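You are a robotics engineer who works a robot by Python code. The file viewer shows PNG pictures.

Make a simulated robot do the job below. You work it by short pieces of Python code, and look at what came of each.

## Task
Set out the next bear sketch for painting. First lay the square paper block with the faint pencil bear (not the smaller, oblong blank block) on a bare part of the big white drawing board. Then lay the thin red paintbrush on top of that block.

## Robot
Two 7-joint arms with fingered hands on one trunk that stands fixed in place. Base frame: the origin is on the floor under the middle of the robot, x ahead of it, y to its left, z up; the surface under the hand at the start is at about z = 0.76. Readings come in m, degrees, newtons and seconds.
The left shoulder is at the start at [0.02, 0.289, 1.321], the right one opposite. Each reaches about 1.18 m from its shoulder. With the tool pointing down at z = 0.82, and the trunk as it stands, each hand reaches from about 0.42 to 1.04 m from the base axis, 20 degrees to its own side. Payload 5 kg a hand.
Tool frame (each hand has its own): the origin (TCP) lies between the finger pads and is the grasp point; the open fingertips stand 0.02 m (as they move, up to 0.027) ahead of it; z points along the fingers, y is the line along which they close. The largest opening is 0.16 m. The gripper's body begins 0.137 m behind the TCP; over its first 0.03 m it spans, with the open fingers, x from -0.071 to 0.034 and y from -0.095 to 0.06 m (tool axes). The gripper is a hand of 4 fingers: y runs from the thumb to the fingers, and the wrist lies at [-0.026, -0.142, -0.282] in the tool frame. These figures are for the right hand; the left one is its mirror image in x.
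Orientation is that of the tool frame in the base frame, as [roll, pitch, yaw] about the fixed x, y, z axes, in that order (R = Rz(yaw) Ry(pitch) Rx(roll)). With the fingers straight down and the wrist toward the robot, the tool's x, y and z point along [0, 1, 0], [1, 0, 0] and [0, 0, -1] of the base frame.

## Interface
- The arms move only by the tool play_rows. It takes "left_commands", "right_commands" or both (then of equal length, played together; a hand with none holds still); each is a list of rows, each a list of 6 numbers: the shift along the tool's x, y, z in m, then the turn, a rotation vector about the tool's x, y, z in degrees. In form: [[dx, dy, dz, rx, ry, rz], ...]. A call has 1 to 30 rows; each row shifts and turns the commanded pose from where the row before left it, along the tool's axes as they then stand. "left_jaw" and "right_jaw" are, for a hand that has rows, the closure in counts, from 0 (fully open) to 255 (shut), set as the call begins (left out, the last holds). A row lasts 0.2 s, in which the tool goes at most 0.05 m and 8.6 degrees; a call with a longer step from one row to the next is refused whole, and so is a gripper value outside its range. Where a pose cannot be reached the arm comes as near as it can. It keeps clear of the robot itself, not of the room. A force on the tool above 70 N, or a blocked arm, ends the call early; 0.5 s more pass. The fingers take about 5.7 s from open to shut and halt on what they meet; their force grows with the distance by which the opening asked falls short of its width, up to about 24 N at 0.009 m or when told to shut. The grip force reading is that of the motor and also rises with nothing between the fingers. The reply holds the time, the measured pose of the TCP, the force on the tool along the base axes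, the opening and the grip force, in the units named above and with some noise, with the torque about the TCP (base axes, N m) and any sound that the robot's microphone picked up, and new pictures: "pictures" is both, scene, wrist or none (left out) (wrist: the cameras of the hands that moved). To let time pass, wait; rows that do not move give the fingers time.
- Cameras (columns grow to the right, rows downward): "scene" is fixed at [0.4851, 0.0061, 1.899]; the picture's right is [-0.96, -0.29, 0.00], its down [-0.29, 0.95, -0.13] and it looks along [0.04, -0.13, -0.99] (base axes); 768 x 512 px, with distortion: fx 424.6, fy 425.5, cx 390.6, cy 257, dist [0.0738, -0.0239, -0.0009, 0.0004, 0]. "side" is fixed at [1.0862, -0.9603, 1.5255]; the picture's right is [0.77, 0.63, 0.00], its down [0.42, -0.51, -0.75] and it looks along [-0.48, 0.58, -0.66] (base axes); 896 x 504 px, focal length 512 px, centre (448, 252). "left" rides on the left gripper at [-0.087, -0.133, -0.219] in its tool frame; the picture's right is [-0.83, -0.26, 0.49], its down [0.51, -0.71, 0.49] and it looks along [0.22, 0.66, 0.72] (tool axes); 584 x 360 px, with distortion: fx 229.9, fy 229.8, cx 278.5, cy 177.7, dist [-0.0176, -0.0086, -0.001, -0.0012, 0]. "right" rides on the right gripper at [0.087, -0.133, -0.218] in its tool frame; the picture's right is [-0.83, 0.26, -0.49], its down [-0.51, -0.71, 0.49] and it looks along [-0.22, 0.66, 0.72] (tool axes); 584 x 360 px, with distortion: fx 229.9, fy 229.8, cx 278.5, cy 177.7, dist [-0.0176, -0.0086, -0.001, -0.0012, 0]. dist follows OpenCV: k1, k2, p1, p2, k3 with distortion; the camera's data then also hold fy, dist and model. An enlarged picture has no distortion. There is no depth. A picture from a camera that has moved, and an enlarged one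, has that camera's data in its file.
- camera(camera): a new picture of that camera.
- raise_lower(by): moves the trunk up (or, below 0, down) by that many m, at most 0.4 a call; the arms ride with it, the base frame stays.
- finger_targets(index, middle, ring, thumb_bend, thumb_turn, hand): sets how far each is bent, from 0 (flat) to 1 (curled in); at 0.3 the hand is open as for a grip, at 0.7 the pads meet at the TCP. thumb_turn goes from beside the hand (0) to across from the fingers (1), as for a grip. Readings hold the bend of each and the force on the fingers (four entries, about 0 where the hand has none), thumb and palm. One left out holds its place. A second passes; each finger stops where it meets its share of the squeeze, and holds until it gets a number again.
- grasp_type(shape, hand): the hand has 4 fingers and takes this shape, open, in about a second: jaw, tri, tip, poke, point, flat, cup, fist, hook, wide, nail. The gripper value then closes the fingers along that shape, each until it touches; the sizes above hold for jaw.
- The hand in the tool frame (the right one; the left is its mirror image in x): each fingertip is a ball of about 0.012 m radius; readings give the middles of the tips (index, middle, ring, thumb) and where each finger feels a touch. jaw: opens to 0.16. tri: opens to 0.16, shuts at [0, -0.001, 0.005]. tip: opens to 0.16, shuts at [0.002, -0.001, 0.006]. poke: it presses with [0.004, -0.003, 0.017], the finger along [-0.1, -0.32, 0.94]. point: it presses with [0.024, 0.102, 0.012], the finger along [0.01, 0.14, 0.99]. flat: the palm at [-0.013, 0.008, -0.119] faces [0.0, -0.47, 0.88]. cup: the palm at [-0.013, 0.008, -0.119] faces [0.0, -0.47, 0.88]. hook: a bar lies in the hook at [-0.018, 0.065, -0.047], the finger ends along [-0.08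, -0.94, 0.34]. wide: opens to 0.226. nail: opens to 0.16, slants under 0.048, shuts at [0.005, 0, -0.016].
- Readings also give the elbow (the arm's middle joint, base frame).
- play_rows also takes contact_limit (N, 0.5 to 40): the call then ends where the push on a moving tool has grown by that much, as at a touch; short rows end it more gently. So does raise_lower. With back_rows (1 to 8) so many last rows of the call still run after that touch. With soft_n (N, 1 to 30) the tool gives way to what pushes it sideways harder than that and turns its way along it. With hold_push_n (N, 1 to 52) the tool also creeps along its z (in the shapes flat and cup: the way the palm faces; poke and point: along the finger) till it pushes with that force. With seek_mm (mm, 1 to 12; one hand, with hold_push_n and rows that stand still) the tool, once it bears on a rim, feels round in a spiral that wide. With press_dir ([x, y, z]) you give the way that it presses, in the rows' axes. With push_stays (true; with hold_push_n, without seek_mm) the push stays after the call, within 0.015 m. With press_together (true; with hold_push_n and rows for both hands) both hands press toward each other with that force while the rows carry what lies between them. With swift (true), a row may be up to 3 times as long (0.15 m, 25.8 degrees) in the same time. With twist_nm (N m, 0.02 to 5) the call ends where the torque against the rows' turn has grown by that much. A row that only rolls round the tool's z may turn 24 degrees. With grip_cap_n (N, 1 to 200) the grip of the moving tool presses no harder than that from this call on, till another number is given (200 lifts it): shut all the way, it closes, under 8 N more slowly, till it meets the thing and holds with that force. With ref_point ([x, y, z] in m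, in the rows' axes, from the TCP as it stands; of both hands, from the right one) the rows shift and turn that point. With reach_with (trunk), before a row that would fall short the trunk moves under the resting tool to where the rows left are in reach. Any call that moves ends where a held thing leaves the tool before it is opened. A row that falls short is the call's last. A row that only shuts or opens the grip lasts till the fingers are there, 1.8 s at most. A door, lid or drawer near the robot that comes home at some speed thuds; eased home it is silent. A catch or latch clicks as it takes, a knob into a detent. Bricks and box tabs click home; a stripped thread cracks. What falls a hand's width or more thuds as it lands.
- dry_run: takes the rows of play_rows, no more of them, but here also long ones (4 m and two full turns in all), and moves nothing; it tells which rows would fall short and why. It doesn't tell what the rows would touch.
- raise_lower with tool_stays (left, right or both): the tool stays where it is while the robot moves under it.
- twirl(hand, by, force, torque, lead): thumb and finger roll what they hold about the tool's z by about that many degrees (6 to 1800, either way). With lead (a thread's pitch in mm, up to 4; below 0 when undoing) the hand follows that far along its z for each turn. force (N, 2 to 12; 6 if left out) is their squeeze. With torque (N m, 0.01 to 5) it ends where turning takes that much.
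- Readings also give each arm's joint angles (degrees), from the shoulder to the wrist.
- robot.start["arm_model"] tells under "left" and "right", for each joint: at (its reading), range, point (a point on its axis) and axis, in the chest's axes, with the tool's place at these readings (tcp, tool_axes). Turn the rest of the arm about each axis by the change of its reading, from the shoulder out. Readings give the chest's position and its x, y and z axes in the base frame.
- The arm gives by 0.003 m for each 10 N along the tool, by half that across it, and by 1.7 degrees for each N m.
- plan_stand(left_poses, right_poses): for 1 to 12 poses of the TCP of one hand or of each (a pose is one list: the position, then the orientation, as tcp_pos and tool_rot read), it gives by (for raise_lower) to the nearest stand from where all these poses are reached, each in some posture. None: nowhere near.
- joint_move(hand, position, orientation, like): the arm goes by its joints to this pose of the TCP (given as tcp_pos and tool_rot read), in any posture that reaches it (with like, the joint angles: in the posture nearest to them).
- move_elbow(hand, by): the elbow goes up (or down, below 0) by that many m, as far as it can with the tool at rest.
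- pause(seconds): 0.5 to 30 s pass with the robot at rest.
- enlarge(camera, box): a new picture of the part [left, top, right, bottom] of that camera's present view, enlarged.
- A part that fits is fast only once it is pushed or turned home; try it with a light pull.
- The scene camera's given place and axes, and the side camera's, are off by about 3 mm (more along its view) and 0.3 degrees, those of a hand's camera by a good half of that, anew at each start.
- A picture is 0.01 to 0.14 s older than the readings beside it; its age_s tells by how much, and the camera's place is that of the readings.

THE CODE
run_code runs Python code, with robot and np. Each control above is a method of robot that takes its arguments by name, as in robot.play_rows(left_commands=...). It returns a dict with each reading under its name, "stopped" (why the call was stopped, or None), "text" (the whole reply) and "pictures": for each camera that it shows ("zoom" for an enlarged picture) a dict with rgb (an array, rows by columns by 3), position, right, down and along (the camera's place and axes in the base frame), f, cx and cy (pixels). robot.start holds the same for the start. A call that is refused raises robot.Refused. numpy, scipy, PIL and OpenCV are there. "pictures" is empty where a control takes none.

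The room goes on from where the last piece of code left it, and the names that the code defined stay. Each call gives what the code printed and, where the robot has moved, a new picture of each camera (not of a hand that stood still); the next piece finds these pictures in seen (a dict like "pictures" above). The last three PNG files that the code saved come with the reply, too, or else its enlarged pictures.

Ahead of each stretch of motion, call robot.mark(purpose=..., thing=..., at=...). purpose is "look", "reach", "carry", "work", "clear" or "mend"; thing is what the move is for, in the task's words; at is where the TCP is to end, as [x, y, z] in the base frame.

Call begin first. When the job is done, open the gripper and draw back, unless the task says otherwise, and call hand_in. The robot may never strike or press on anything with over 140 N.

Request:
begin()

```text
The code runs in /workdir/runs/start0.
time: 0.0
left_tcp_pos: [0.7704, -0.0414, 0.9675]
left_tool_rot: [-179.9, 0.0, 90.0]
left_force: [0.5, 0.0, -0.3]
left_wrist_torque: [-0.02, 0.0, 0.02]
left_gripper_width: 0.1595
left_grasp_force: 0.1
left_shape: jaw
left_bend: [0.3, 0.3, 0.3, 0.3, 0.97]
left_finger forces: [0.1, 0.0, 0.0, 0.0, 0.0, 0.1]
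left_fingertips: [[-0.0107, 0.091, 0.0041], [0.0194, 0.0921, 0.0063], [0.0481, 0.0933, 0.0001], [-0.0006, -0.0933, 0.0037]]
left_joint angles: [116.5, 0.6, 43.2, 87.0, 77.3, 43.2, -83.3]
left_elbow: [0.4318, 0.2684, 1.4989]
right_tcp_pos: [0.6456, -0.556, 0.9401]
right_tool_rot: [-179.9, -0.1, 89.9]
right_force: [-0.8, 0.7, 0.3]
right_wrist_torque: [0.01, -0.03, 0.0]
right_gripper_width: 0.1595
right_grasp_force: 0.0
right_shape: jaw
right_bend: [0.3, 0.3, 0.3, 0.3, 0.97]
right_finger forces: [0.1, 0.0, 0.0, 0.0, 0.1, 0.0]
right_fingertips: [[0.0104, 0.091, 0.0049], [-0.0178, 0.0915, 0.0057], [-0.048, 0.0933, -0.0006], [0.0005, -0.0931, 0.0033]]
right_joint angles: [141.2, 37.1, -12.7, 107.8, -30.4, 8.0, -8.5]
right_elbow: [0.2671, -0.5631, 1.5751]
trunk travel left (down, up): [-0.322, 0.368]
chest position: [0.0103, -0.0046, 1.3197]
chest axes: [[1.0, 0.0001, -0.0081], [0.0, 1.0, 0.0035], [0.0081, -0.0035, 1.0]]
at 0 s; pictures: scene, right, left, side
```

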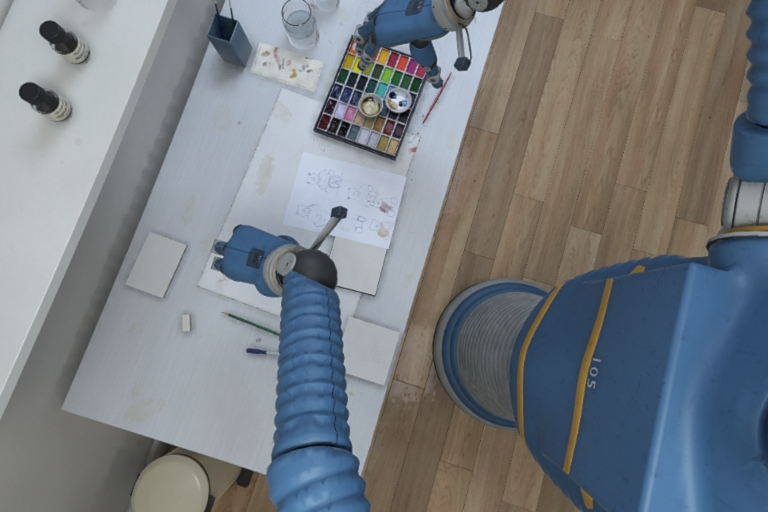

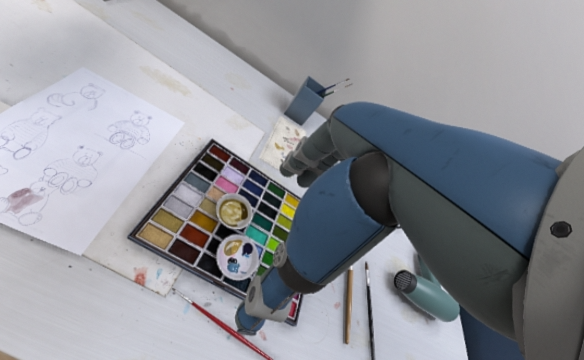

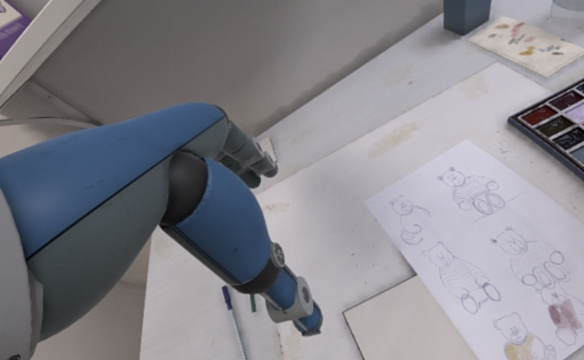

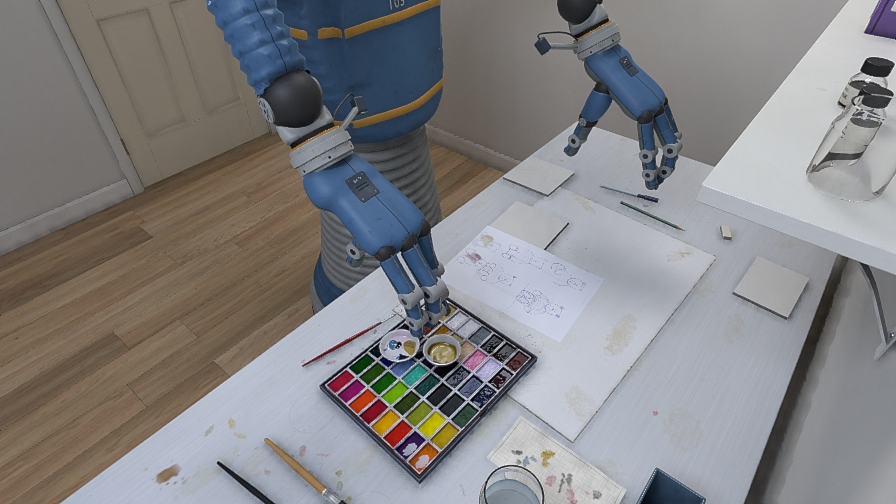

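```python
from PIL import Image
import cv2
print(robot.start.keys())
def sv(n,a): Image.fromarray(np.asarray(a).astype(np.uint8)).save(n)
Z={}
for n,c,b in [('a','scene',[110,215,210,315]),('b','scene',[320,300,420,400]),('c','scene',[305,215,405,315])]:
    r=robot.enlarge(camera=c,box=b); Z[n]=r['pictures']['zoom']; print(r['text']); print({k:v for k,v in Z[n].items() if k!='rgb'}, Z[n]['rgb'].shape)
    sv(n+'.png',Z[n]['rgb'])
```

```text
dict_keys(['stopped', 'text', 'time', 'left_tcp_pos', 'left_tool_rot', 'left_force', 'left_wrist_torque', 'left_gripper_width', 'left_grasp_force', 'left_shape', 'left_bend', 'left_finger forces', 'left_fingertips', 'left_joint angles', 'left_elbow', 'right_tcp_pos', 'right_tool_rot', 'right_force', 'right_wrist_torque', 'right_gripper_width', 'right_grasp_force', 'right_shape', 'right_bend', 'right_finger forces', 'right_fingertips', 'right_joint angles', 'right_elbow', 'trunk travel left (down, up)', 'chest position', 'chest axes', 'pictures', 'arm_model'])
5.20 times; it has an f, cx and cy of its own
{'position': array([0.4851, 0.0061, 1.899 ]), 'right': array([-0.9556, -0.2946,  0.    ]), 'down': array([-0.2919,  0.9471, -0.1336]), 'along': array([ 0.0394, -0.1277, -0.991 ]), 'f': 2207.3, 'cx': 1558.5, 'cy': 214.7, 'age_s': 0.086} (512, 768, 3)
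5.18 times; it has an f, cx and cy of its own
{'position': array([0.4851, 0.0061, 1.899 ]), 'right': array([-0.9556, -0.2946,  0.    ]), 'down': array([-0.2919,  0.9471, -0.1336]), 'along': array([ 0.0394, -0.1277, -0.991 ]), 'f': 2198.5, 'cx': 490.2, 'cy': -221.7, 'age_s': 0.086} (512, 768, 3)
5.14 times; it has an f, cx and cy of its own
{'position': array([0.4851, 0.0061, 1.899 ]), 'right': array([-0.9556, -0.2946,  0.    ]), 'down': array([-0.2919,  0.9471, -0.1336]), 'along': array([ 0.0394, -0.1277, -0.991 ]), 'f': 2181.2, 'cx': 566.3, 'cy': 214.9, 'age_s': 0.086} (512, 768, 3)
at 0 s; pictures: a.png, b.png, c.png
```

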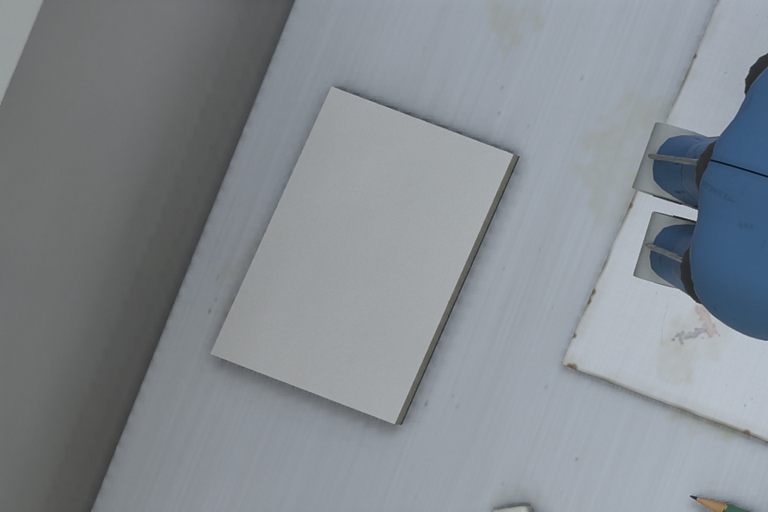

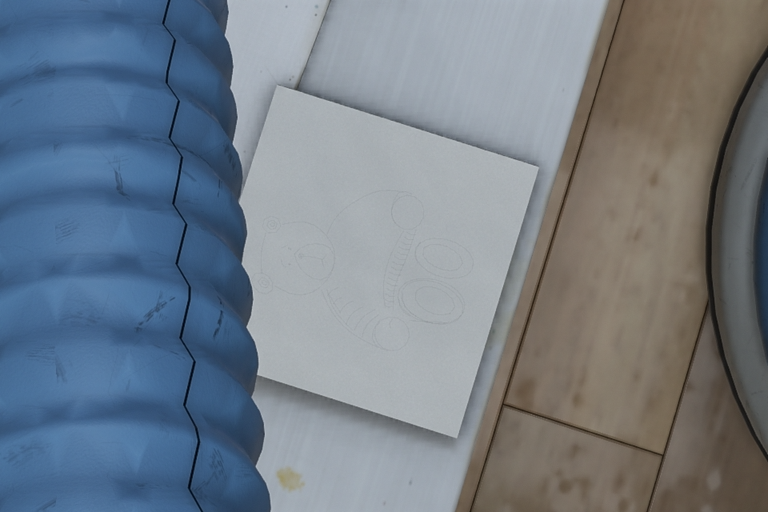

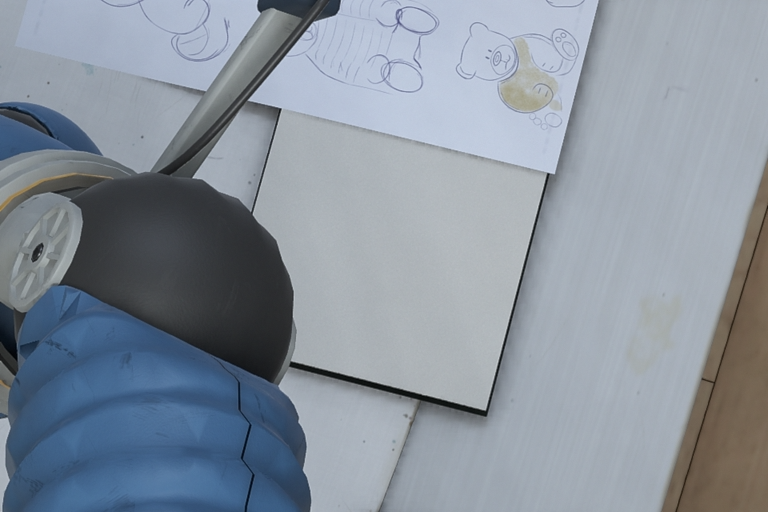

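```python
for n,c,b in [('d','side',[480,135,610,215]),('e','side',[285,300,415,380]),('f','scene',[385,55,485,135])]:
    r=robot.enlarge(camera=c,box=b); Z[n]=r['pictures']['zoom']; print(r['text']); print({k:v for k,v in Z[n].items() if k!='rgb'}, Z[n]['rgb'].shape)
    sv(n+'.png',Z[n]['rgb'])
print(robot.start['arm_model'])
for k,v in robot.start['pictures'].items(): print(k,{a:b for a,b in v.items() if a!='rgb'})
```

```text
6.30 times; it has an f, cx and cy of its own
{'position': array([ 1.0862, -0.9603,  1.5255]), 'right': array([0.7734, 0.634 , 0.    ]), 'down': array([ 0.4195, -0.5117, -0.7498]), 'along': array([-0.4753,  0.5799, -0.6617]), 'f': 3228.5, 'cx': -163.1, 'cy': 737.1, 'age_s': 0.111} (504, 896, 3)
6.30 times; it has an f, cx and cy of its own
{'position': array([ 1.0862, -0.9603,  1.5255]), 'right': array([0.7734, 0.634 , 0.    ]), 'down': array([ 0.4195, -0.5117, -0.7498]), 'along': array([-0.4753,  0.5799, -0.6617]), 'f': 3228.5, 'cx': 1065.4, 'cy': -302.4, 'age_s': 0.111} (504, 896, 3)
6.58 times; it has an f, cx and cy of its own
{'position': array([0.4851, 0.0061, 1.899 ]), 'right': array([-0.9556, -0.2946,  0.    ]), 'down': array([-0.2919,  0.9471, -0.1336]), 'along': array([ 0.0394, -0.1277, -0.991 ]), 'f': 2793.0, 'cx': 94.9, 'cy': 1304.5, 'age_s': 0.086} (512, 768, 3)
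{'left': {'at': [116.47, 0.58, 43.17, 86.96, 77.35, 43.2, -83.32], 'range': [[-66.0, 170.0], [-23.0, 147.0], [-147.0, 147.0], [2.0, 144.0], [-164.0, 164.0], [-115.0, 115.0], [-172.0, 172.0]], 'point': [[0.0094, 0.2129, 0.0003], [0.0094, 0.2937, 0.0], [0.129, 0.2953, 0.0607], [0.4197, 0.2751, 0.1802], [0.5006, 0.1863, 0.1151], [0.6081, -0.0059, -0.0588], [0.6418, -0.0062, -0.1023]], 'axis': [[0.0, -1.0, 0.0035], [-0.4529, 0.0031, 0.8916], [-0.8915, -0.0116, -0.4528], [0.3033, 0.7271, -0.6159], [-0.3833, 0.6848, 0.6198], [0.7848, -0.1123, 0.6094], [-0.6127, 0.0064, 0.7903]], 'slides': [False, False, False, False, False, False, False], 'tcp': [0.7544, -0.0345, -0.3386], 'tool_axes': [[0.0008, 1.0, -0.0075], [0.9999, -0.0007, 0.0138], [0.0138, -0.0075, -0.9999]]}, 'right': {'at': [141.24, 37.08, -12.65, 107.82, -30.42, 7.97, -8.54], 'range': [[-66.0, 170.0], [-23.0, 147.0], [-147.0, 147.0], [2.0, 144.0], [-164.0, 164.0], [-115.0, 115.0], [-172.0, 172.0]], 'point': [[0.0093, -0.2036, 0.0017], [0.0093, -0.2844, 0.002], [0.0757, -0.365, 0.0863], [0.2541, -0.5592, 0.2585], [0.3437, -0.5789, 0.1573], [0.484, -0.5747, -0.0858], [0.5178, -0.575, -0.1292]], 'axis': [[0.0, -1.0, 0.0035], [0.7848, -0.0022, -0.6197], [0.4944, -0.6007, 0.6283], [0.5365, 0.7796, 0.3232], [0.4998, 0.015, -0.866], [-0.1183, -0.9893, -0.0854], [0.6139, -0.0053, -0.7894]], 'slides': [False, False, False, False, False, False, False], 'tcp': [0.6308, -0.5501, -0.3657], 'tool_axes': [[0.0011, 1.0, -0.0058], [0.9999, -0.001, 0.0152], [0.0152, -0.0058, -0.9999]]}}
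scene {'position': array([0.4851, 0.0061, 1.899 ]), 'right': array([-0.9556, -0.2946,  0.    ]), 'down': array([-0.2919,  0.9471, -0.1336]), 'along': array([ 0.0394, -0.1277, -0.991 ]), 'f': 424.6, 'cx': 390.6, 'cy': 257.0, 'fy': 425.5, 'dist': array([ 0.0738, -0.0239, -0.0009,  0.0004,  0.    ]), 'model': 'radial', 'age_s': 0.086}
right {'position': array([ 0.5137, -0.4697,  1.1566]), 'right': array([ 0.2586, -0.8344,  0.4866]), 'down': array([-0.7091, -0.506 , -0.491 ]), 'along': array([ 0.6559, -0.2181, -0.7226]), 'f': 229.9, 'cx': 278.5, 'cy': 177.7, 'fy': 229.8, 'dist': array([-0.0176, -0.0086, -0.001 , -0.0012,  0.    ]), 'model': 'radial', 'age_s': 0.047}
left {'position': array([ 0.6387, -0.1276,  1.187 ]), 'right': array([-0.2613, -0.8339, -0.4861]), 'down': array([-0.7096,  0.5073, -0.4891]), 'along': array([ 0.6544,  0.2172, -0.7243]), 'f': 229.9, 'cx': 278.5, 'cy': 177.7, 'fy': 229.8, 'dist': array([-0.0176, -0.0086, -0.001 , -0.0012,  0.    ]), 'model': 'radial', 'age_s': 0.044}
side {'position': array([ 1.0862, -0.9603,  1.5255]), 'right': array([0.7734, 0.634 , 0.    ]), 'down': array([ 0.4195, -0.5117, -0.7498]), 'along': array([-0.4753,  0.5799, -0.6617]), 'f': 512.5, 'cx': 448.0, 'cy': 252.0, 'age_s': 0.111}
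at 0 s; pictures: d.png, e.png, f.png
```

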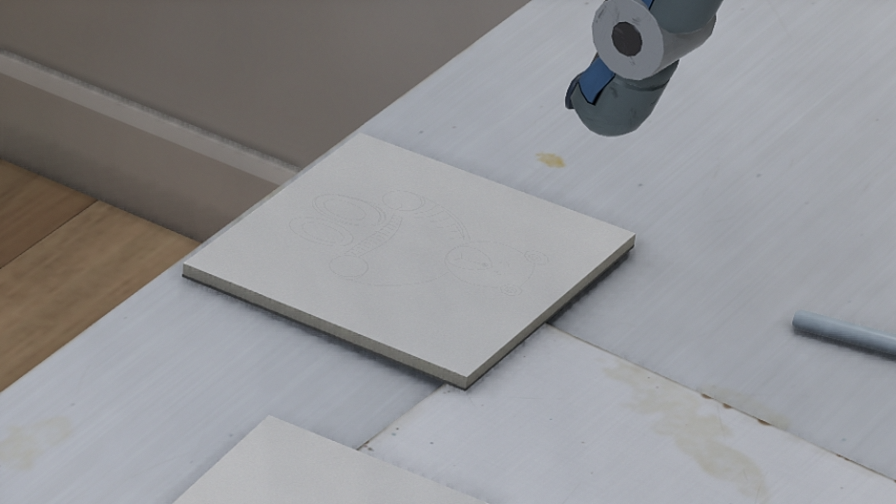

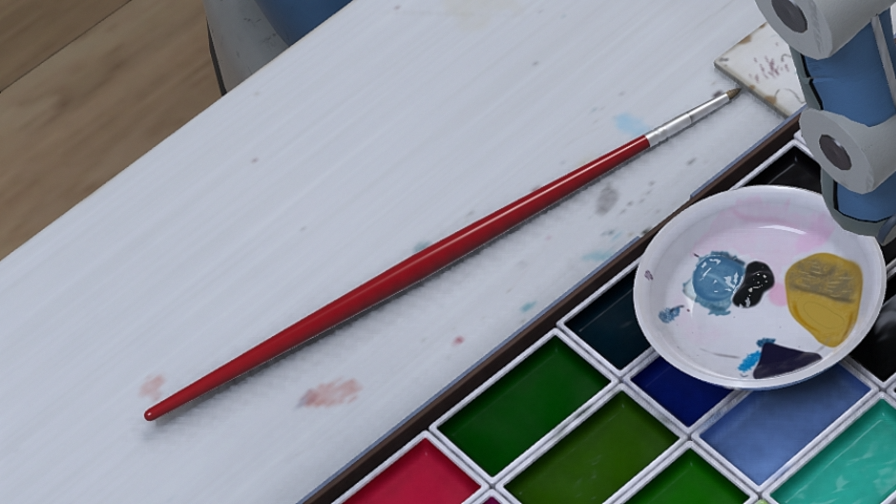

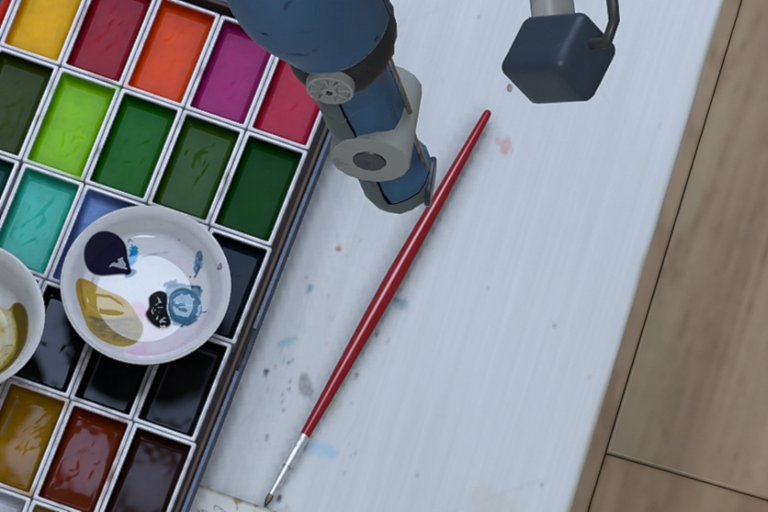

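```python
def ray(P,uv):
    u,v=uv
    if 'dist' in P:
        K=np.array([[P['f'],0,P['cx']],[0,P.get('fy',P['f']),P['cy']],[0,0,1]])
        x,y=cv2.undistortPoints(np.array([[[u,v]]],float),K,np.array(P['dist']))[0,0]
    else:
        x,y=(u-P['cx'])/P['f'],(v-P['cy'])/P['f']
    d=np.array(P['along'])+x*np.array(P['right'])+y*np.array(P['down'])
    return np.array(P['position']),d/np.linalg.norm(d)
def tri(*obs):
    A=np.zeros((3,3));b=np.zeros(3);rs=[ray(*o) for o in obs]
    for o,d in rs:
        M=np.eye(3)-np.outer(d,d);A+=M;b+=M@o
    p=np.linalg.solve(A,b)
    return p,[np.linalg.norm(np.cross(p-o,d)) for o,d in rs]
def onz(P,uv,z):
    o,d=ray(P,uv);return o+d*(z-o[2])/d[2]
def proj(P,p):
    q=np.array(p)-P['position'];x,y,z=q@P['right'],q@P['down'],q@P['along']
    if 'dist' in P:
        K=np.array([[P['f'],0,P['cx']],[0,P.get('fy',P['f']),P['cy']],[0,0,1]])
        return cv2.projectPoints(np.array([[x,y,z]]),np.zeros(3),np.zeros(3),K,np.array(P['dist']))[0][0,0]
    return np.array([P['cx']+P['f']*x/z,P['cy']+P['f']*y/z])
np.set_printoptions(precision=4,suppress=True)
for n,a,b in [('A',(277,85),(467,377)),('B',(539,167),(183,264)),('C',(457,438),(361,131))]:
    print(n,tri((Z['b'],a),(Z['d'],b)))
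for n,a,b in [('end',(488,112),(147,416)),('ferr',(305,435),(648,140)),('tip',(266,505),(741,90))]:
    print(n,tri((Z['f'],a),(Z['e'],b)))
for n,c,b in [('g','side',[440,170,740,450]),('h','scene',[170,70,430,340]),('i','side',[520,170,580,204])]:
    r=robot.enlarge(camera=c,box=b); Z[n]=r['pictures']['zoom']; print(r['text'])
    sv(n+'.png',Z[n]['rgb'])
```

```text
A (array([0.5915, 0.0452, 0.7597]), [np.float64(0.003759144173697504), np.float64(0.0037591441736974755)])
B (array([0.4505, 0.0454, 0.7564]), [np.float64(0.003586607580011522), np.float64(0.0035866075800115283)])
C (array([0.451 , 0.1863, 0.7571]), [np.float64(0.0038409739455334), np.float64(0.0038409739455334112)])
end (array([ 0.5231, -0.6953,  0.7537]), [np.float64(0.0024214720521420355), np.float64(0.002421472052142041)])
ferr (array([ 0.5585, -0.5289,  0.7516]), [np.float64(0.003688537664684307), np.float64(0.003688537664684262)])
tip (array([ 0.5657, -0.4943,  0.75  ]), [np.float64(0.003643734951661488), np.float64(0.003643734951661426)])
1.80 times; it has an f, cx and cy of its own
1.92 times; it has an f, cx and cy of its own
14.82 times; it has an f, cx and cy of its own
at 0 s; pictures: g.png, h.png, i.png
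```

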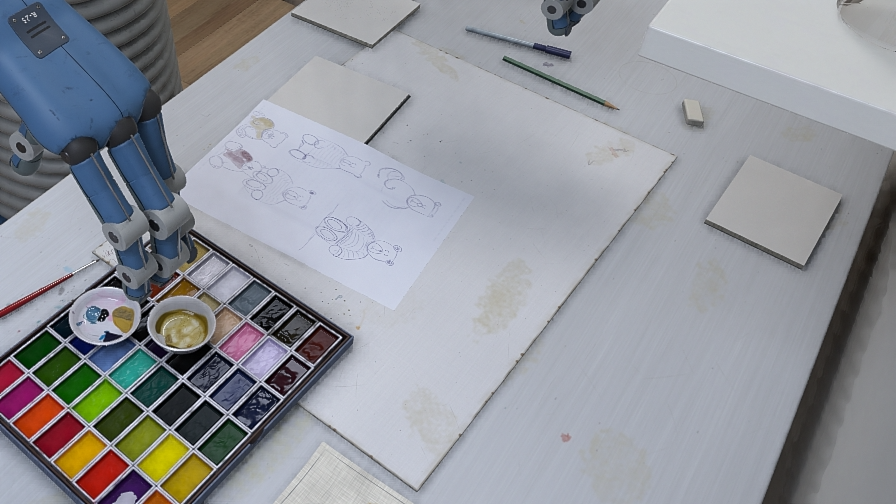

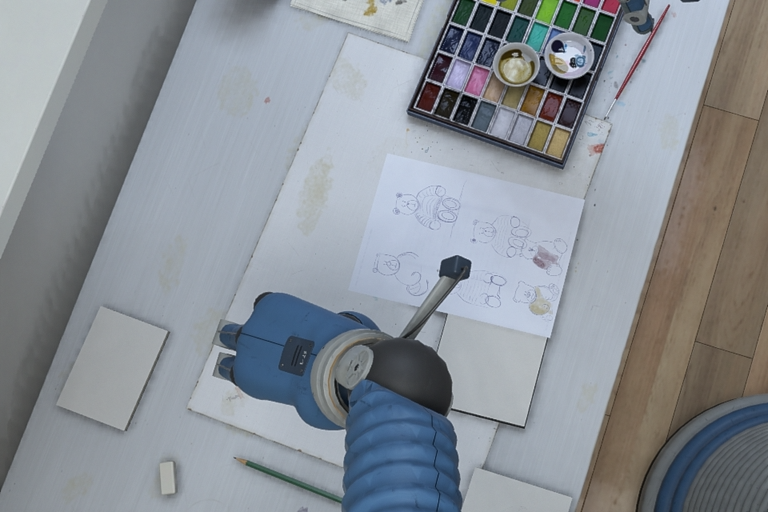

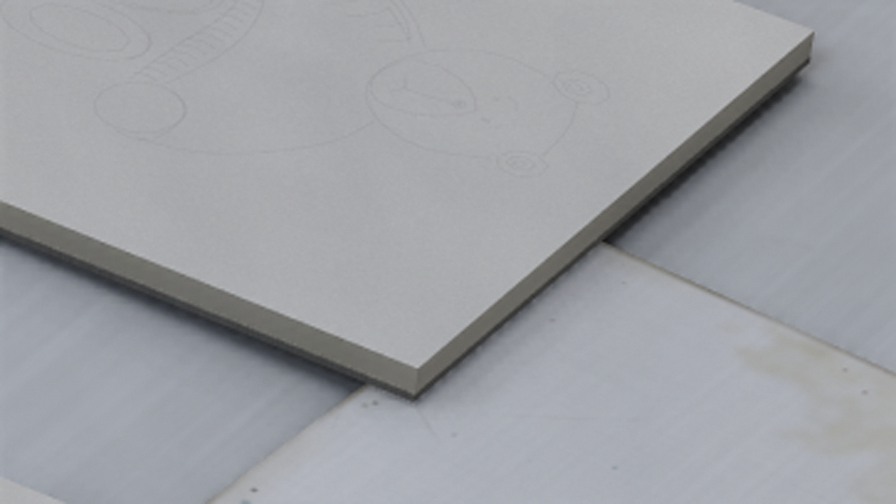

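```python
for n,c,b in [('l1','left',[330,120,584,360]),('r1','right',[60,200,300,360]),('r2','right',[0,40,240,200])]:
    r=robot.enlarge(camera=c,box=b); Z[n]=r['pictures']['zoom']; print(r['text'])
    sv(n+'.png',Z[n]['rgb'])
```

```text
1.26 times; it has an f, cx and cy of its own
2.10 times; it has an f, cx and cy of its own
2.09 times; it has an f, cx and cy of its own
at 0 s; pictures: l1.png, r1.png, r2.png
```

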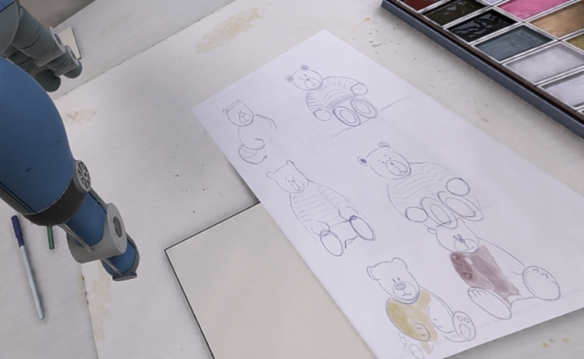

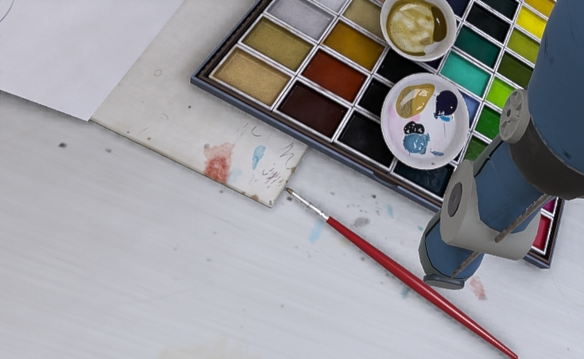

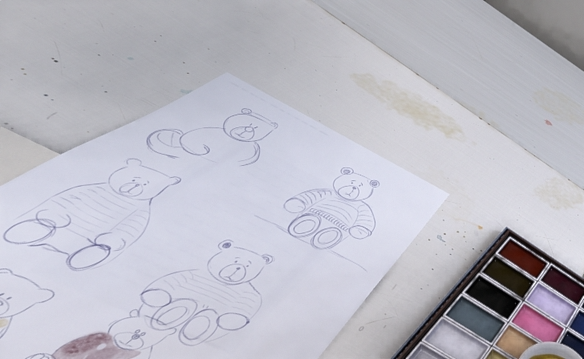

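```python
from scipy.optimize import least_squares
from scipy.spatial.transform import Rotation as Rot
camof={'a':'scene','b':'scene','c':'scene','f':'scene','h':'scene','d':'side','e':'side','g':'side','i':'side','l1':'left','r1':'right','r2':'right'}
OBS={
'P1':[('l1',(192,109)),('r2',(226,72)),('g',(474,196)),('h',(349,289))],
'P2':[('l1',(324,29)),('r2',(449,194)),('g',(393,310)),('h',(388,153))],
'P3':[('r1',(88,121)),('h',(584,199))],
'P4':[('l1',(164,250)),('g',(410,96))],
'tip':[('r1',(286,188)),('f',(266,505)),('e',(741,90))],
'ferr':[('r1',(328,219)),('f',(305,435)),('e',(648,140))],
'bNR':[('r1',(271,206)),('e',(714,62)),('h',(611,122))],
'spot':[('r2',(548,123)),('g',(565,437)),('h',(267,99))],
'bFL':[('g',(677,156)),('a',(563,363))],
'bFR':[('g',(416,488)),('h',(348,33))],
'A':[('b',(277,85)),('i',(417,367))],
'B':[('b',(539,167)),('d',(183,264))],
'C':[('b',(457,438)),('d',(361,131))],
'end':[('f',(488,112)),('e',(147,416))],
'sheetNL':[('c',(555,174)),('g',(265,99))],
'penciltip':[('a',(691,496)),('g',(620,109))],
}
cams=['scene','side','left','right']
def corr(P,c):
    Q=dict(P);R=Rot.from_rotvec(c[3:]).as_matrix()
    Q['position']=np.array(P['position'])+c[:3]
    for k in('right','down','along'):Q[k]=R@np.array(P[k])
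    return Q
def BA():
    names=list(OBS)
    x0=np.concatenate([np.zeros(24)]+[tri(*[(Z[i],uv) for i,uv in OBS[n]])[0] for n in names])
    def res(x):
        r=[]
        for j,c in enumerate(cams):
            s=1 if j<2 else .6
            r+=list(x[6*j:6*j+3]/(0.0025*s))+list(x[6*j+3:6*j+6]/(np.radians(.25)*s))
        for j,n in enumerate(names):
            p=x[24+3*j:27+3*j]
            for i,uv in OBS[n]:
                k=cams.index(camof[i]);Q=corr(Z[i],x[6*k:6*k+6])
                sig=max(0.8,Z[i]['f']/2000)
                r+=list((proj(Q,p)-uv)/sig)
        return np.array(r)
    s=least_squares(res,x0,x_scale=0.001)
    cov=np.linalg.inv(s.jac.T@s.jac);sd=np.sqrt(np.diag(cov))
    C={c:s.x[6*j:6*j+6] for j,c in enumerate(cams)}
    for c in cams: print(c,C[c][:3],np.degrees(C[c][3:]))
    for j,n in enumerate(names): print(n,s.x[24+3*j:27+3*j],sd[24+3*j:27+3*j])
    print('rms',np.sqrt(np.mean(s.fun[24:]**2)),np.abs(s.fun[24:]).max())
    return C
CC=BA()
def cz(i): return corr(Z[i],CC[camof[i]])
for n,c,b in [('j','side',[490,160,550,194]),('k','side',[545,120,700,200]),('m','scene',[0,0,260,440])]:
    r=robot.enlarge(camera=c,box=b); Z[n]=r['pictures']['zoom']; camof[n]=c
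    sv(n+'.png',Z[n]['rgb'])
```

```text
scene [ 0.0027 -0.0004  0.0009] [-0.1791 -0.4878  0.0791]
side [0.0002 0.0017 0.0005] [0.223  0.0445 0.0659]
left [-0.0005  0.0003 -0.    ] [0.0274 0.0309 0.0126]
right [-0.0006 -0.0008 -0.0005] [-0.0304  0.0176 -0.0881]
P1 [ 0.8485 -0.1457  0.7679] [0.0016 0.0015 0.0025]
P2 [ 0.8614 -0.3535  0.7673] [0.0016 0.0014 0.0023]
P3 [ 0.5674 -0.3711  0.7657] [0.0014 0.0014 0.0031]
P4 [ 0.6961 -0.024   0.7682] [0.0015 0.0023 0.0039]
tip [ 0.5756 -0.4956  0.7642] [0.0014 0.0014 0.0026]
ferr [ 0.5685 -0.5301  0.7658] [0.0014 0.0014 0.0026]
bNR [ 0.5627 -0.4932  0.7663] [0.0014 0.0014 0.0027]
spot [ 1.0586 -0.3806  0.7645] [0.0019 0.0016 0.0024]
bFL [1.01   0.0811 0.7668] [0.0021 0.0019 0.0029]
bFR [ 0.9775 -0.5135  0.7662] [0.0017 0.0017 0.0027]
A [0.599  0.039  0.7742] [0.0016 0.0017 0.0031]
B [0.4599 0.039  0.7706] [0.0016 0.0018 0.0034]
C [0.4602 0.178  0.7722] [0.0018 0.0021 0.0036]
end [ 0.534  -0.6944  0.7681] [0.0016 0.0016 0.0027]
sheetNL [ 0.5546 -0.1613  0.7757] [0.0015 0.0015 0.003 ]
penciltip [0.9222 0.1251 0.7692] [0.002 0.002 0.003]
rms 0.4703938022481634 1.41731700643156
at 0 s; pictures: j.png, k.png, m.png
```

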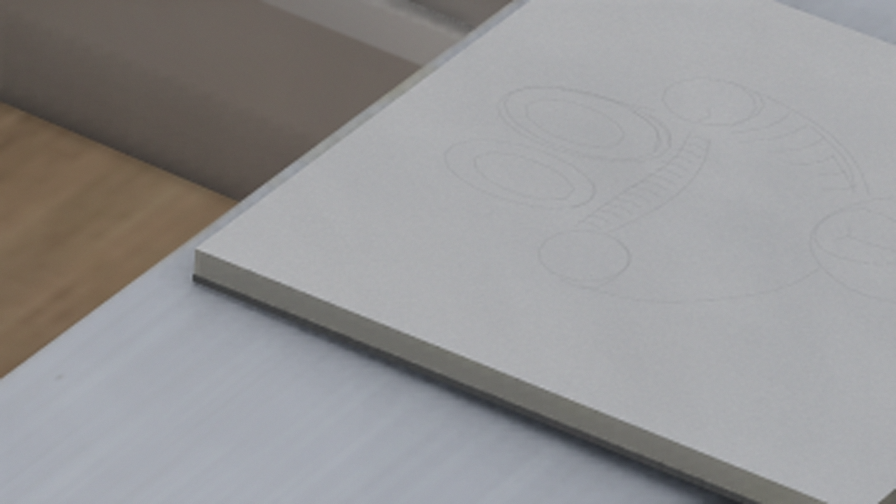

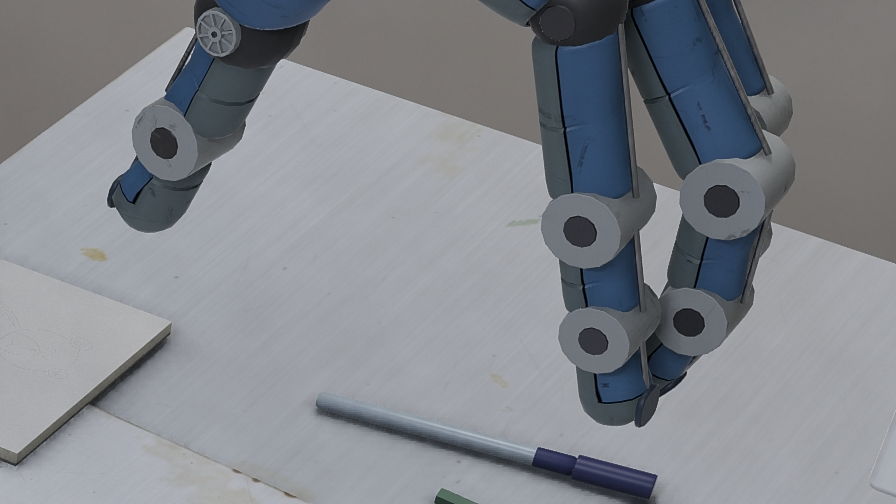

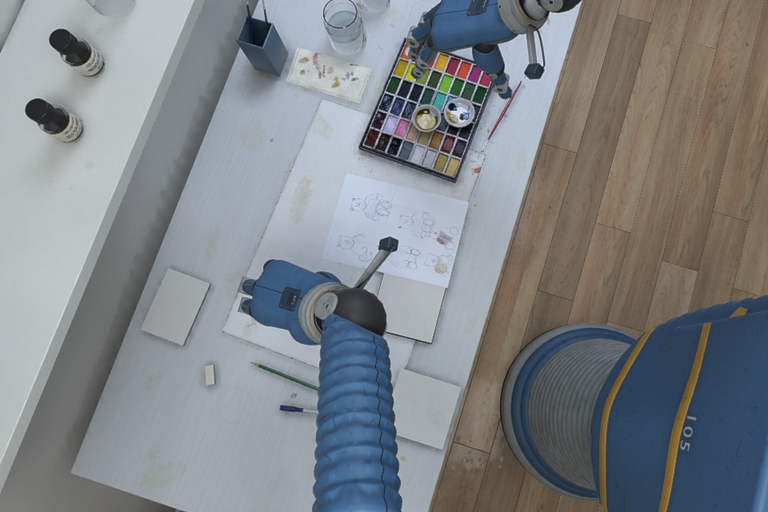

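```python
print('board left edge at block',onz(cz('i'),(604,240),0.7663),onz(cz('i'),(895,375),0.7663))
print('board near edge at block',onz(cz('i'),(366,386),0.7663),onz(cz('b'),(295,90),0.7663),onz(cz('b'),(328,0),0.7663))
print('D',onz(cz('i'),(814,33),0.7742),'A',onz(cz('i'),(417,367),0.7742),'B',onz(cz('j'),(195,249),0.7712))
for z in np.arange(0.762,0.769,0.001): print(z,onz(cz('i'),(414,401),z),onz(cz('j'),(192,282),z))
print('table edge',onz(cz('b'),(608,0),0.7635),onz(cz('b'),(456,511),0.7635))
print('pen',onz(cz('k'),(318,402),0.768),onz(cz('k'),(655,487),0.768),'pencil',onz(cz('k'),(438,496),0.768))
print('shelf',tri((corr(robot.start['pictures']['side'],CC['side']),(703,186)),(corr(robot.start['pictures']['side'],CC['side']),(703,187))) if 0 else '')
for z in [1.1,1.15,1.2,1.25,1.3]:
    print(z,onz(robot.start['pictures']['side'],(703,186),z),onz(robot.start['pictures']['side'],(847,0),z),onz(cz('m'),(193,0),z),onz(cz('m'),(0,430),z))
print('palette near edge',onz(cz('f'),(332,135),0.775),onz(cz('f'),(180,511),0.775),onz(cz('r1'),(191,80),0.775),onz(cz('r1'),(549,268),0.775))
print('palette corner',tri((cz('r1'),(191,79)),(cz('h'),(563,168))))
print(robot.plan_stand(left_poses=[[0.53,0.115,0.78,180,0,90],[0.82,-0.04,0.785,180,0,90]],right_poses=[[0.55,-0.61,0.765,180,0,78],[0.82,-0.04,0.78,180,0,120]]))
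```

```text
board left edge at block [0.5989 0.1046 0.7663] [0.6591 0.1002 0.7663]
board near edge at block [0.5899 0.0387 0.7663] [0.5904 0.039  0.7663] [ 0.5883 -0.0095  0.7663]
D [0.5994 0.177  0.7742] A [0.5989 0.0388 0.7742] B [0.46   0.0385 0.7712]
0.762 [0.5959 0.0458 0.762 ] [0.4582 0.0413 0.762 ]
0.763 [0.5965 0.0445 0.763 ] [0.459 0.04  0.763]
0.764 [0.5972 0.0431 0.764 ] [0.4598 0.0386 0.764 ]
0.765 [0.5978 0.0418 0.765 ] [0.4607 0.0373 0.765 ]
0.766 [0.5985 0.0405 0.766 ] [0.4615 0.036  0.766 ]
0.767 [0.5991 0.0392 0.767 ] [0.4623 0.0347 0.767 ]
0.768 [0.5998 0.0379 0.768 ] [0.4631 0.0334 0.768 ]
0.769 [0.6004 0.0366 0.769 ] [0.4639 0.0321 0.769 ]
table edge [ 0.4509 -0.0522  0.7635] [0.45   0.2131 0.7635]
pen [0.6796 0.1695 0.768 ] [0.8245 0.2031 0.768 ] pencil [0.7539 0.136  0.768 ]
shelf 
1.1 [ 0.9774 -0.2366  1.1   ] [0.9708 0.9639 1.1   ] [ 1.1095 -0.4679  1.1   ] [1.1302 0.3031 1.1   ]
1.15 [ 0.9902 -0.3216  1.15  ] [0.9844 0.7378 1.15  ] [ 1.0707 -0.4383  1.15  ] [1.09   0.2845 1.15  ]
1.2 [ 1.003  -0.4067  1.2   ] [0.9979 0.5117 1.2   ] [ 1.0318 -0.4087  1.2   ] [1.0499 0.266  1.2   ]
1.25 [ 1.0158 -0.4917  1.25  ] [1.0115 0.2856 1.25  ] [ 0.9929 -0.3791  1.25  ] [1.0097 0.2474 1.25  ]
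1.3 [ 1.0285 -0.5767  1.3   ] [1.0251 0.0595 1.3   ] [ 0.9541 -0.3495  1.3   ] [0.9696 0.2288 1.3   ]
palette near edge [ 0.5954 -0.6602  0.775 ] [ 0.6083 -0.4776  0.775 ] [ 0.6099 -0.4053  0.775 ] [ 0.5938 -0.7037  0.775 ]
palette corner (array([ 0.6106, -0.4045,  0.7728]), [np.float64(0.00041486283953163724), np.float64(0.0004148628395317746)])
{'stopped': None, 'text': 'by: -0.3', 'by': -0.3, 'pictures': {}}
at 0 s; pictures: scene, side
```

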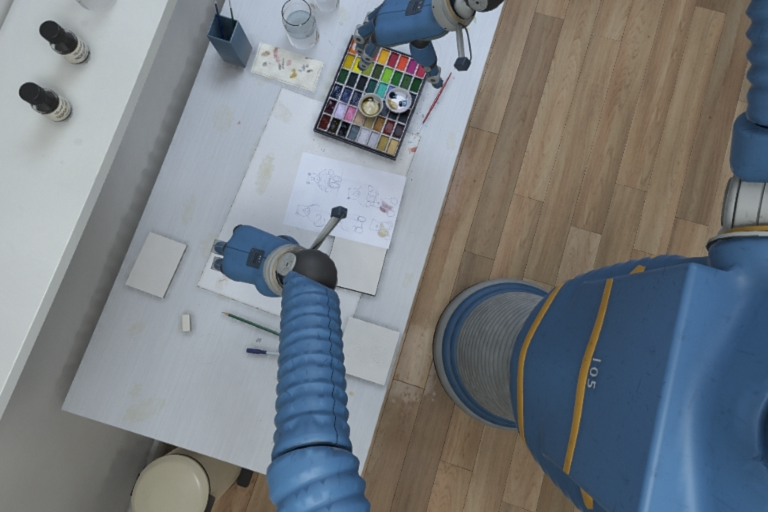

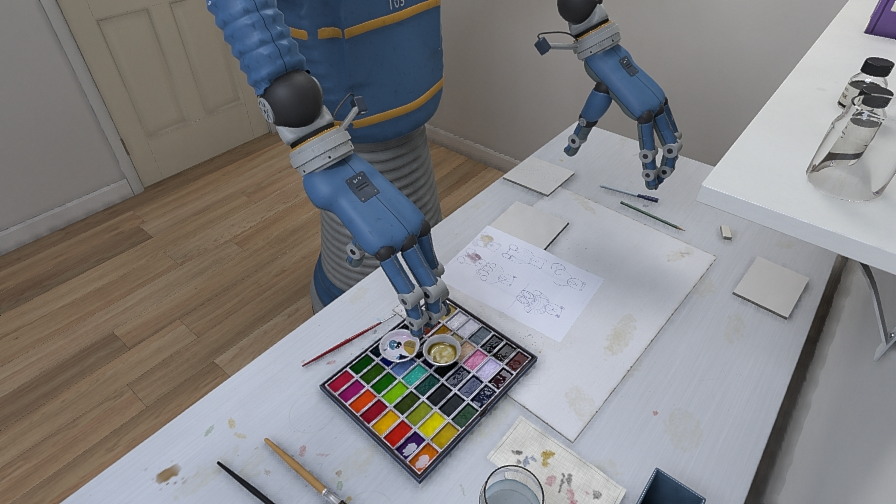

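```python
from scipy.spatial.transform import Slerp
from scipy.interpolate import PchipInterpolator
def RM(rpy): return Rot.from_euler('xyz',rpy,degrees=True)
S=robot.start
cur={h:(np.array(S[h+'_tcp_pos']),RM(S[h+'_tool_rot'])) for h in('left','right')}
def rows_from(p0,R0,poses):
    rows=[]
    for p,R in poses:
        rows.append([float(v) for v in list(R0.inv().apply(np.array(p)-p0))+list((R0.inv()*R).as_rotvec(degrees=True))])
        p0,R0=np.array(p),R
    return rows
def dry(h,poses):
    r=robot.dry_run(**{h+'_commands':rows_from(*cur[h],poses)});print(r['text'])
D=RM([180,0,90])
dry('left',[([0.53,0.107,0.84],D),([0.53,0.107,0.785],D),([0.53,0.107,0.84],D),([0.83,-0.02,0.84],D),([0.83,-0.02,0.785],D)])
for yaw in (78,90,105,120):
    dry('right',[([0.55,-0.61,0.82],RM([180,0,78])),([0.55,-0.61,0.76],RM([180,0,78])),([0.55,-0.61,0.85],RM([180,0,78])),([0.82,-0.03,0.85],RM([180,0,yaw])),([0.82,-0.03,0.77],RM([180,0,yaw]))])
print(robot.plan_stand(left_poses=[[0.53,0.107,0.785,180,0,90],[0.82,-0.04,0.785,180,0,90]])['text'])
for yaw in (78,90,105,120): print(yaw,robot.plan_stand(right_poses=[[0.55,-0.61,0.76,180,0,78],[0.82,-0.03,0.77,180,0,yaw]])['text'])
```

```text
every row is in reach
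left fingertips at the last pose, as now bent (base frame): [[0.919, -0.03, 0.782], [0.92, 0.0, 0.781], [0.921, 0.029, 0.787], [0.735, -0.019, 0.784]]
right hand would fall short: row 4, 5 (row 4: the arm would meet the other arm; short by 0.137 m and 0.0 degrees; the last pose is in reach with the trunk moved by -0.3 m; with reach_with the robot looks for a place from which the rows are in reach)
right fingertips at the last pose, as now bent (base frame): [[0.911, -0.038, 0.766], [0.905, -0.068, 0.765], [0.9, -0.096, 0.771], [0.728, -0.011, 0.767]]
right hand would fall short: row 4, 5 (row 4: the arm would meet the other arm; short by 0.122 m and 2.0 degrees; the last pose is in reach with the trunk moved by -0.25 m; with reach_with the robot looks for a place from which the rows are in reach)
right fingertips at the last pose, as now bent (base frame): [[0.91, -0.019, 0.766], [0.911, -0.049, 0.765], [0.912, -0.078, 0.771], [0.726, -0.03, 0.767]]
right hand would fall short: row 4, 5 (row 4: the arm would meet the other arm; short by 0.084 m and 4.0 degrees; the last pose is in reach with the trunk moved by 0.15 m; with reach_with the robot looks for a place from which the rows are in reach)
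right fingertips at the last pose, as now bent (base frame): [[0.904, 0.004, 0.766], [0.913, -0.024, 0.765], [0.921, -0.052, 0.771], [0.729, -0.054, 0.767]]
right hand would fall short: row 4, 5 (row 4: the arm would meet the other arm; short by 0.054 m and 3.0 degrees; the last pose is in reach with the trunk moved by 0.05 m; with reach_with the robot looks for a place from which the rows are in reach)
right fingertips at the last pose, as now bent (base frame): [[0.893, 0.025, 0.766], [0.908, 0.0, 0.765], [0.924, -0.025, 0.771], [0.739, -0.076, 0.767]]
by: -0.2
78 by: -0.3
90 by: -0.3
105 by: None
120 by: 0.1
at 0 s; pictures: scene, side
```

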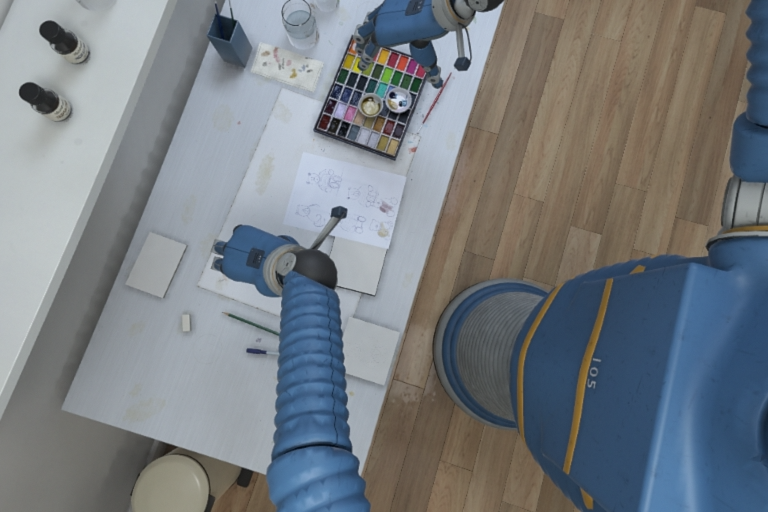

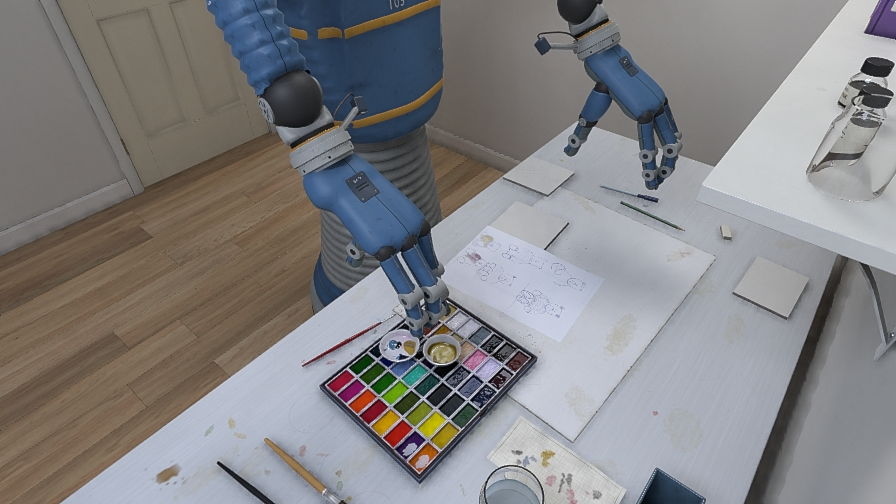

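```python
def path(h,wps,step=0.035,rstep=6.0,start=None,n=None):
    p0,R0=start or cur[h]
    P=np.array([p0]+[w[0] for w in wps],float);Rs=Rot.concatenate([R0]+[w[1] for w in wps])
    seg=[max(np.linalg.norm(P[i+1]-P[i])/step,np.degrees((Rs[i].inv()*Rs[i+1]).magnitude())/rstep,1e-3) for i in range(len(P)-1)]
    s=np.concatenate([[0],np.cumsum(seg)])
    f=PchipInterpolator(s,P,axis=0);sl=Slerp(s,Rs)
    n=n or max(2,int(np.ceil(s[-1]*1.3)))
    t=np.arange(1,n+1)/n;u=np.clip((0.35*t+0.65*(3*t**2-2*t**3))*s[-1],0,s[-1])
    return [(f(x),sl(x)) for x in u]
def show(r,h):
    print('stopped:',r['stopped'],'t',r.get('time'))
    for k,v in r.items():
        if k.startswith(h+'_') or k not in S: print(' ',k,v)
def go(h,poses,jaw=None,**kw):
    a={h+'_commands':rows_from(*cur[h],poses)}
    if jaw is not None:a[h+'_jaw']=jaw
    r=robot.play_rows(**a,**kw)
    if r['stopped'] or 'hold_push_n' in kw: cur[h]=(np.array(r[h+'_tcp_pos']),RM(r[h+'_tool_rot']))
    else: cur[h]=(np.array(poses[-1][0]),poses[-1][1])
    show(r,h);return r
def zoom(n,c,b):
    r=robot.enlarge(camera=c,box=[int(v) for v in b]); Z[n]=r['pictures']['zoom']; camof[n]=c; sv(n+'.png',Z[n]['rgb']); return Z[n]
RG=Rot.from_euler('y',-1.4,degrees=True)*D
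robot.mark(purpose='reach',thing='square paper block with the pencil bear',at=[0.529,0.107,0.785])
r=robot.grasp_type(shape='tri',hand='left');show(r,'left')
r=go('left',path('left',[([0.555,0.092,0.865],RG),([0.529,0.107,0.812],RG)]),jaw=10)
zoom('n1','side',[470,120,610,220]);zoom('n2','left',[170,90,470,360])
```

```text
stopped: None t 0.9
  left_tcp_pos [0.7693, -0.0405, 0.9682]
  left_tool_rot [-179.8, 0.0, 90.0]
  left_force [-0.3, 0.5, 0.0]
  left_wrist_torque [-0.01, -0.03, -0.01]
  left_gripper_width 0.1578
  left_grasp_force 0.0
  left_shape tri
  left_bend [0.31, 0.3, 0.94, 0.3, 0.97]
  left_finger forces [0.0, 0.0, 0.0, 0.0, 0.1, 0.0]
  left_fingertips [[-0.0153, 0.0915, 0.0049], [0.0149, 0.0922, 0.0055], [0.0443, -0.0112, -0.0837], [-0.0006, -0.0933, 0.0037]]
  left_joint angles [116.5, 0.6, 43.2, 86.9, 77.6, 43.3, -83.5]
  left_elbow [0.4319, 0.2714, 1.4996]
stopped: None t 4.8
  left_tcp_pos [0.5273, 0.1083, 0.8146]
  left_tool_rot [178.5, 0.1, 89.7]
  left_force [-0.6, 0.5, 0.4]
  left_wrist_torque [0.03, 0.0, -0.02]
  left_gripper_width 0.1493
  left_grasp_force 0.0
  left_shape tri
  left_bend [0.32, 0.31, 0.95, 0.33, 0.97]
  left_finger forces [0.1, 0.0, 0.1, 0.1, 0.0, 0.1]
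  left_fingertips [[-0.015, 0.0882, 0.0065], [0.0165, 0.0895, 0.0053], [0.0453, -0.0108, -0.087], [0.0001, -0.0893, 0.0033]]
  left_joint angles [107.4, 13.9, 33.4, 127.7, 28.9, 64.0, -39.2]
  left_elbow [0.4467, 0.3776, 1.4246]
  left joints allow a turn about the tool's z of [250.0, -280.0]
at 5 s; pictures: scene, left, side, n1.png, n2.png
```

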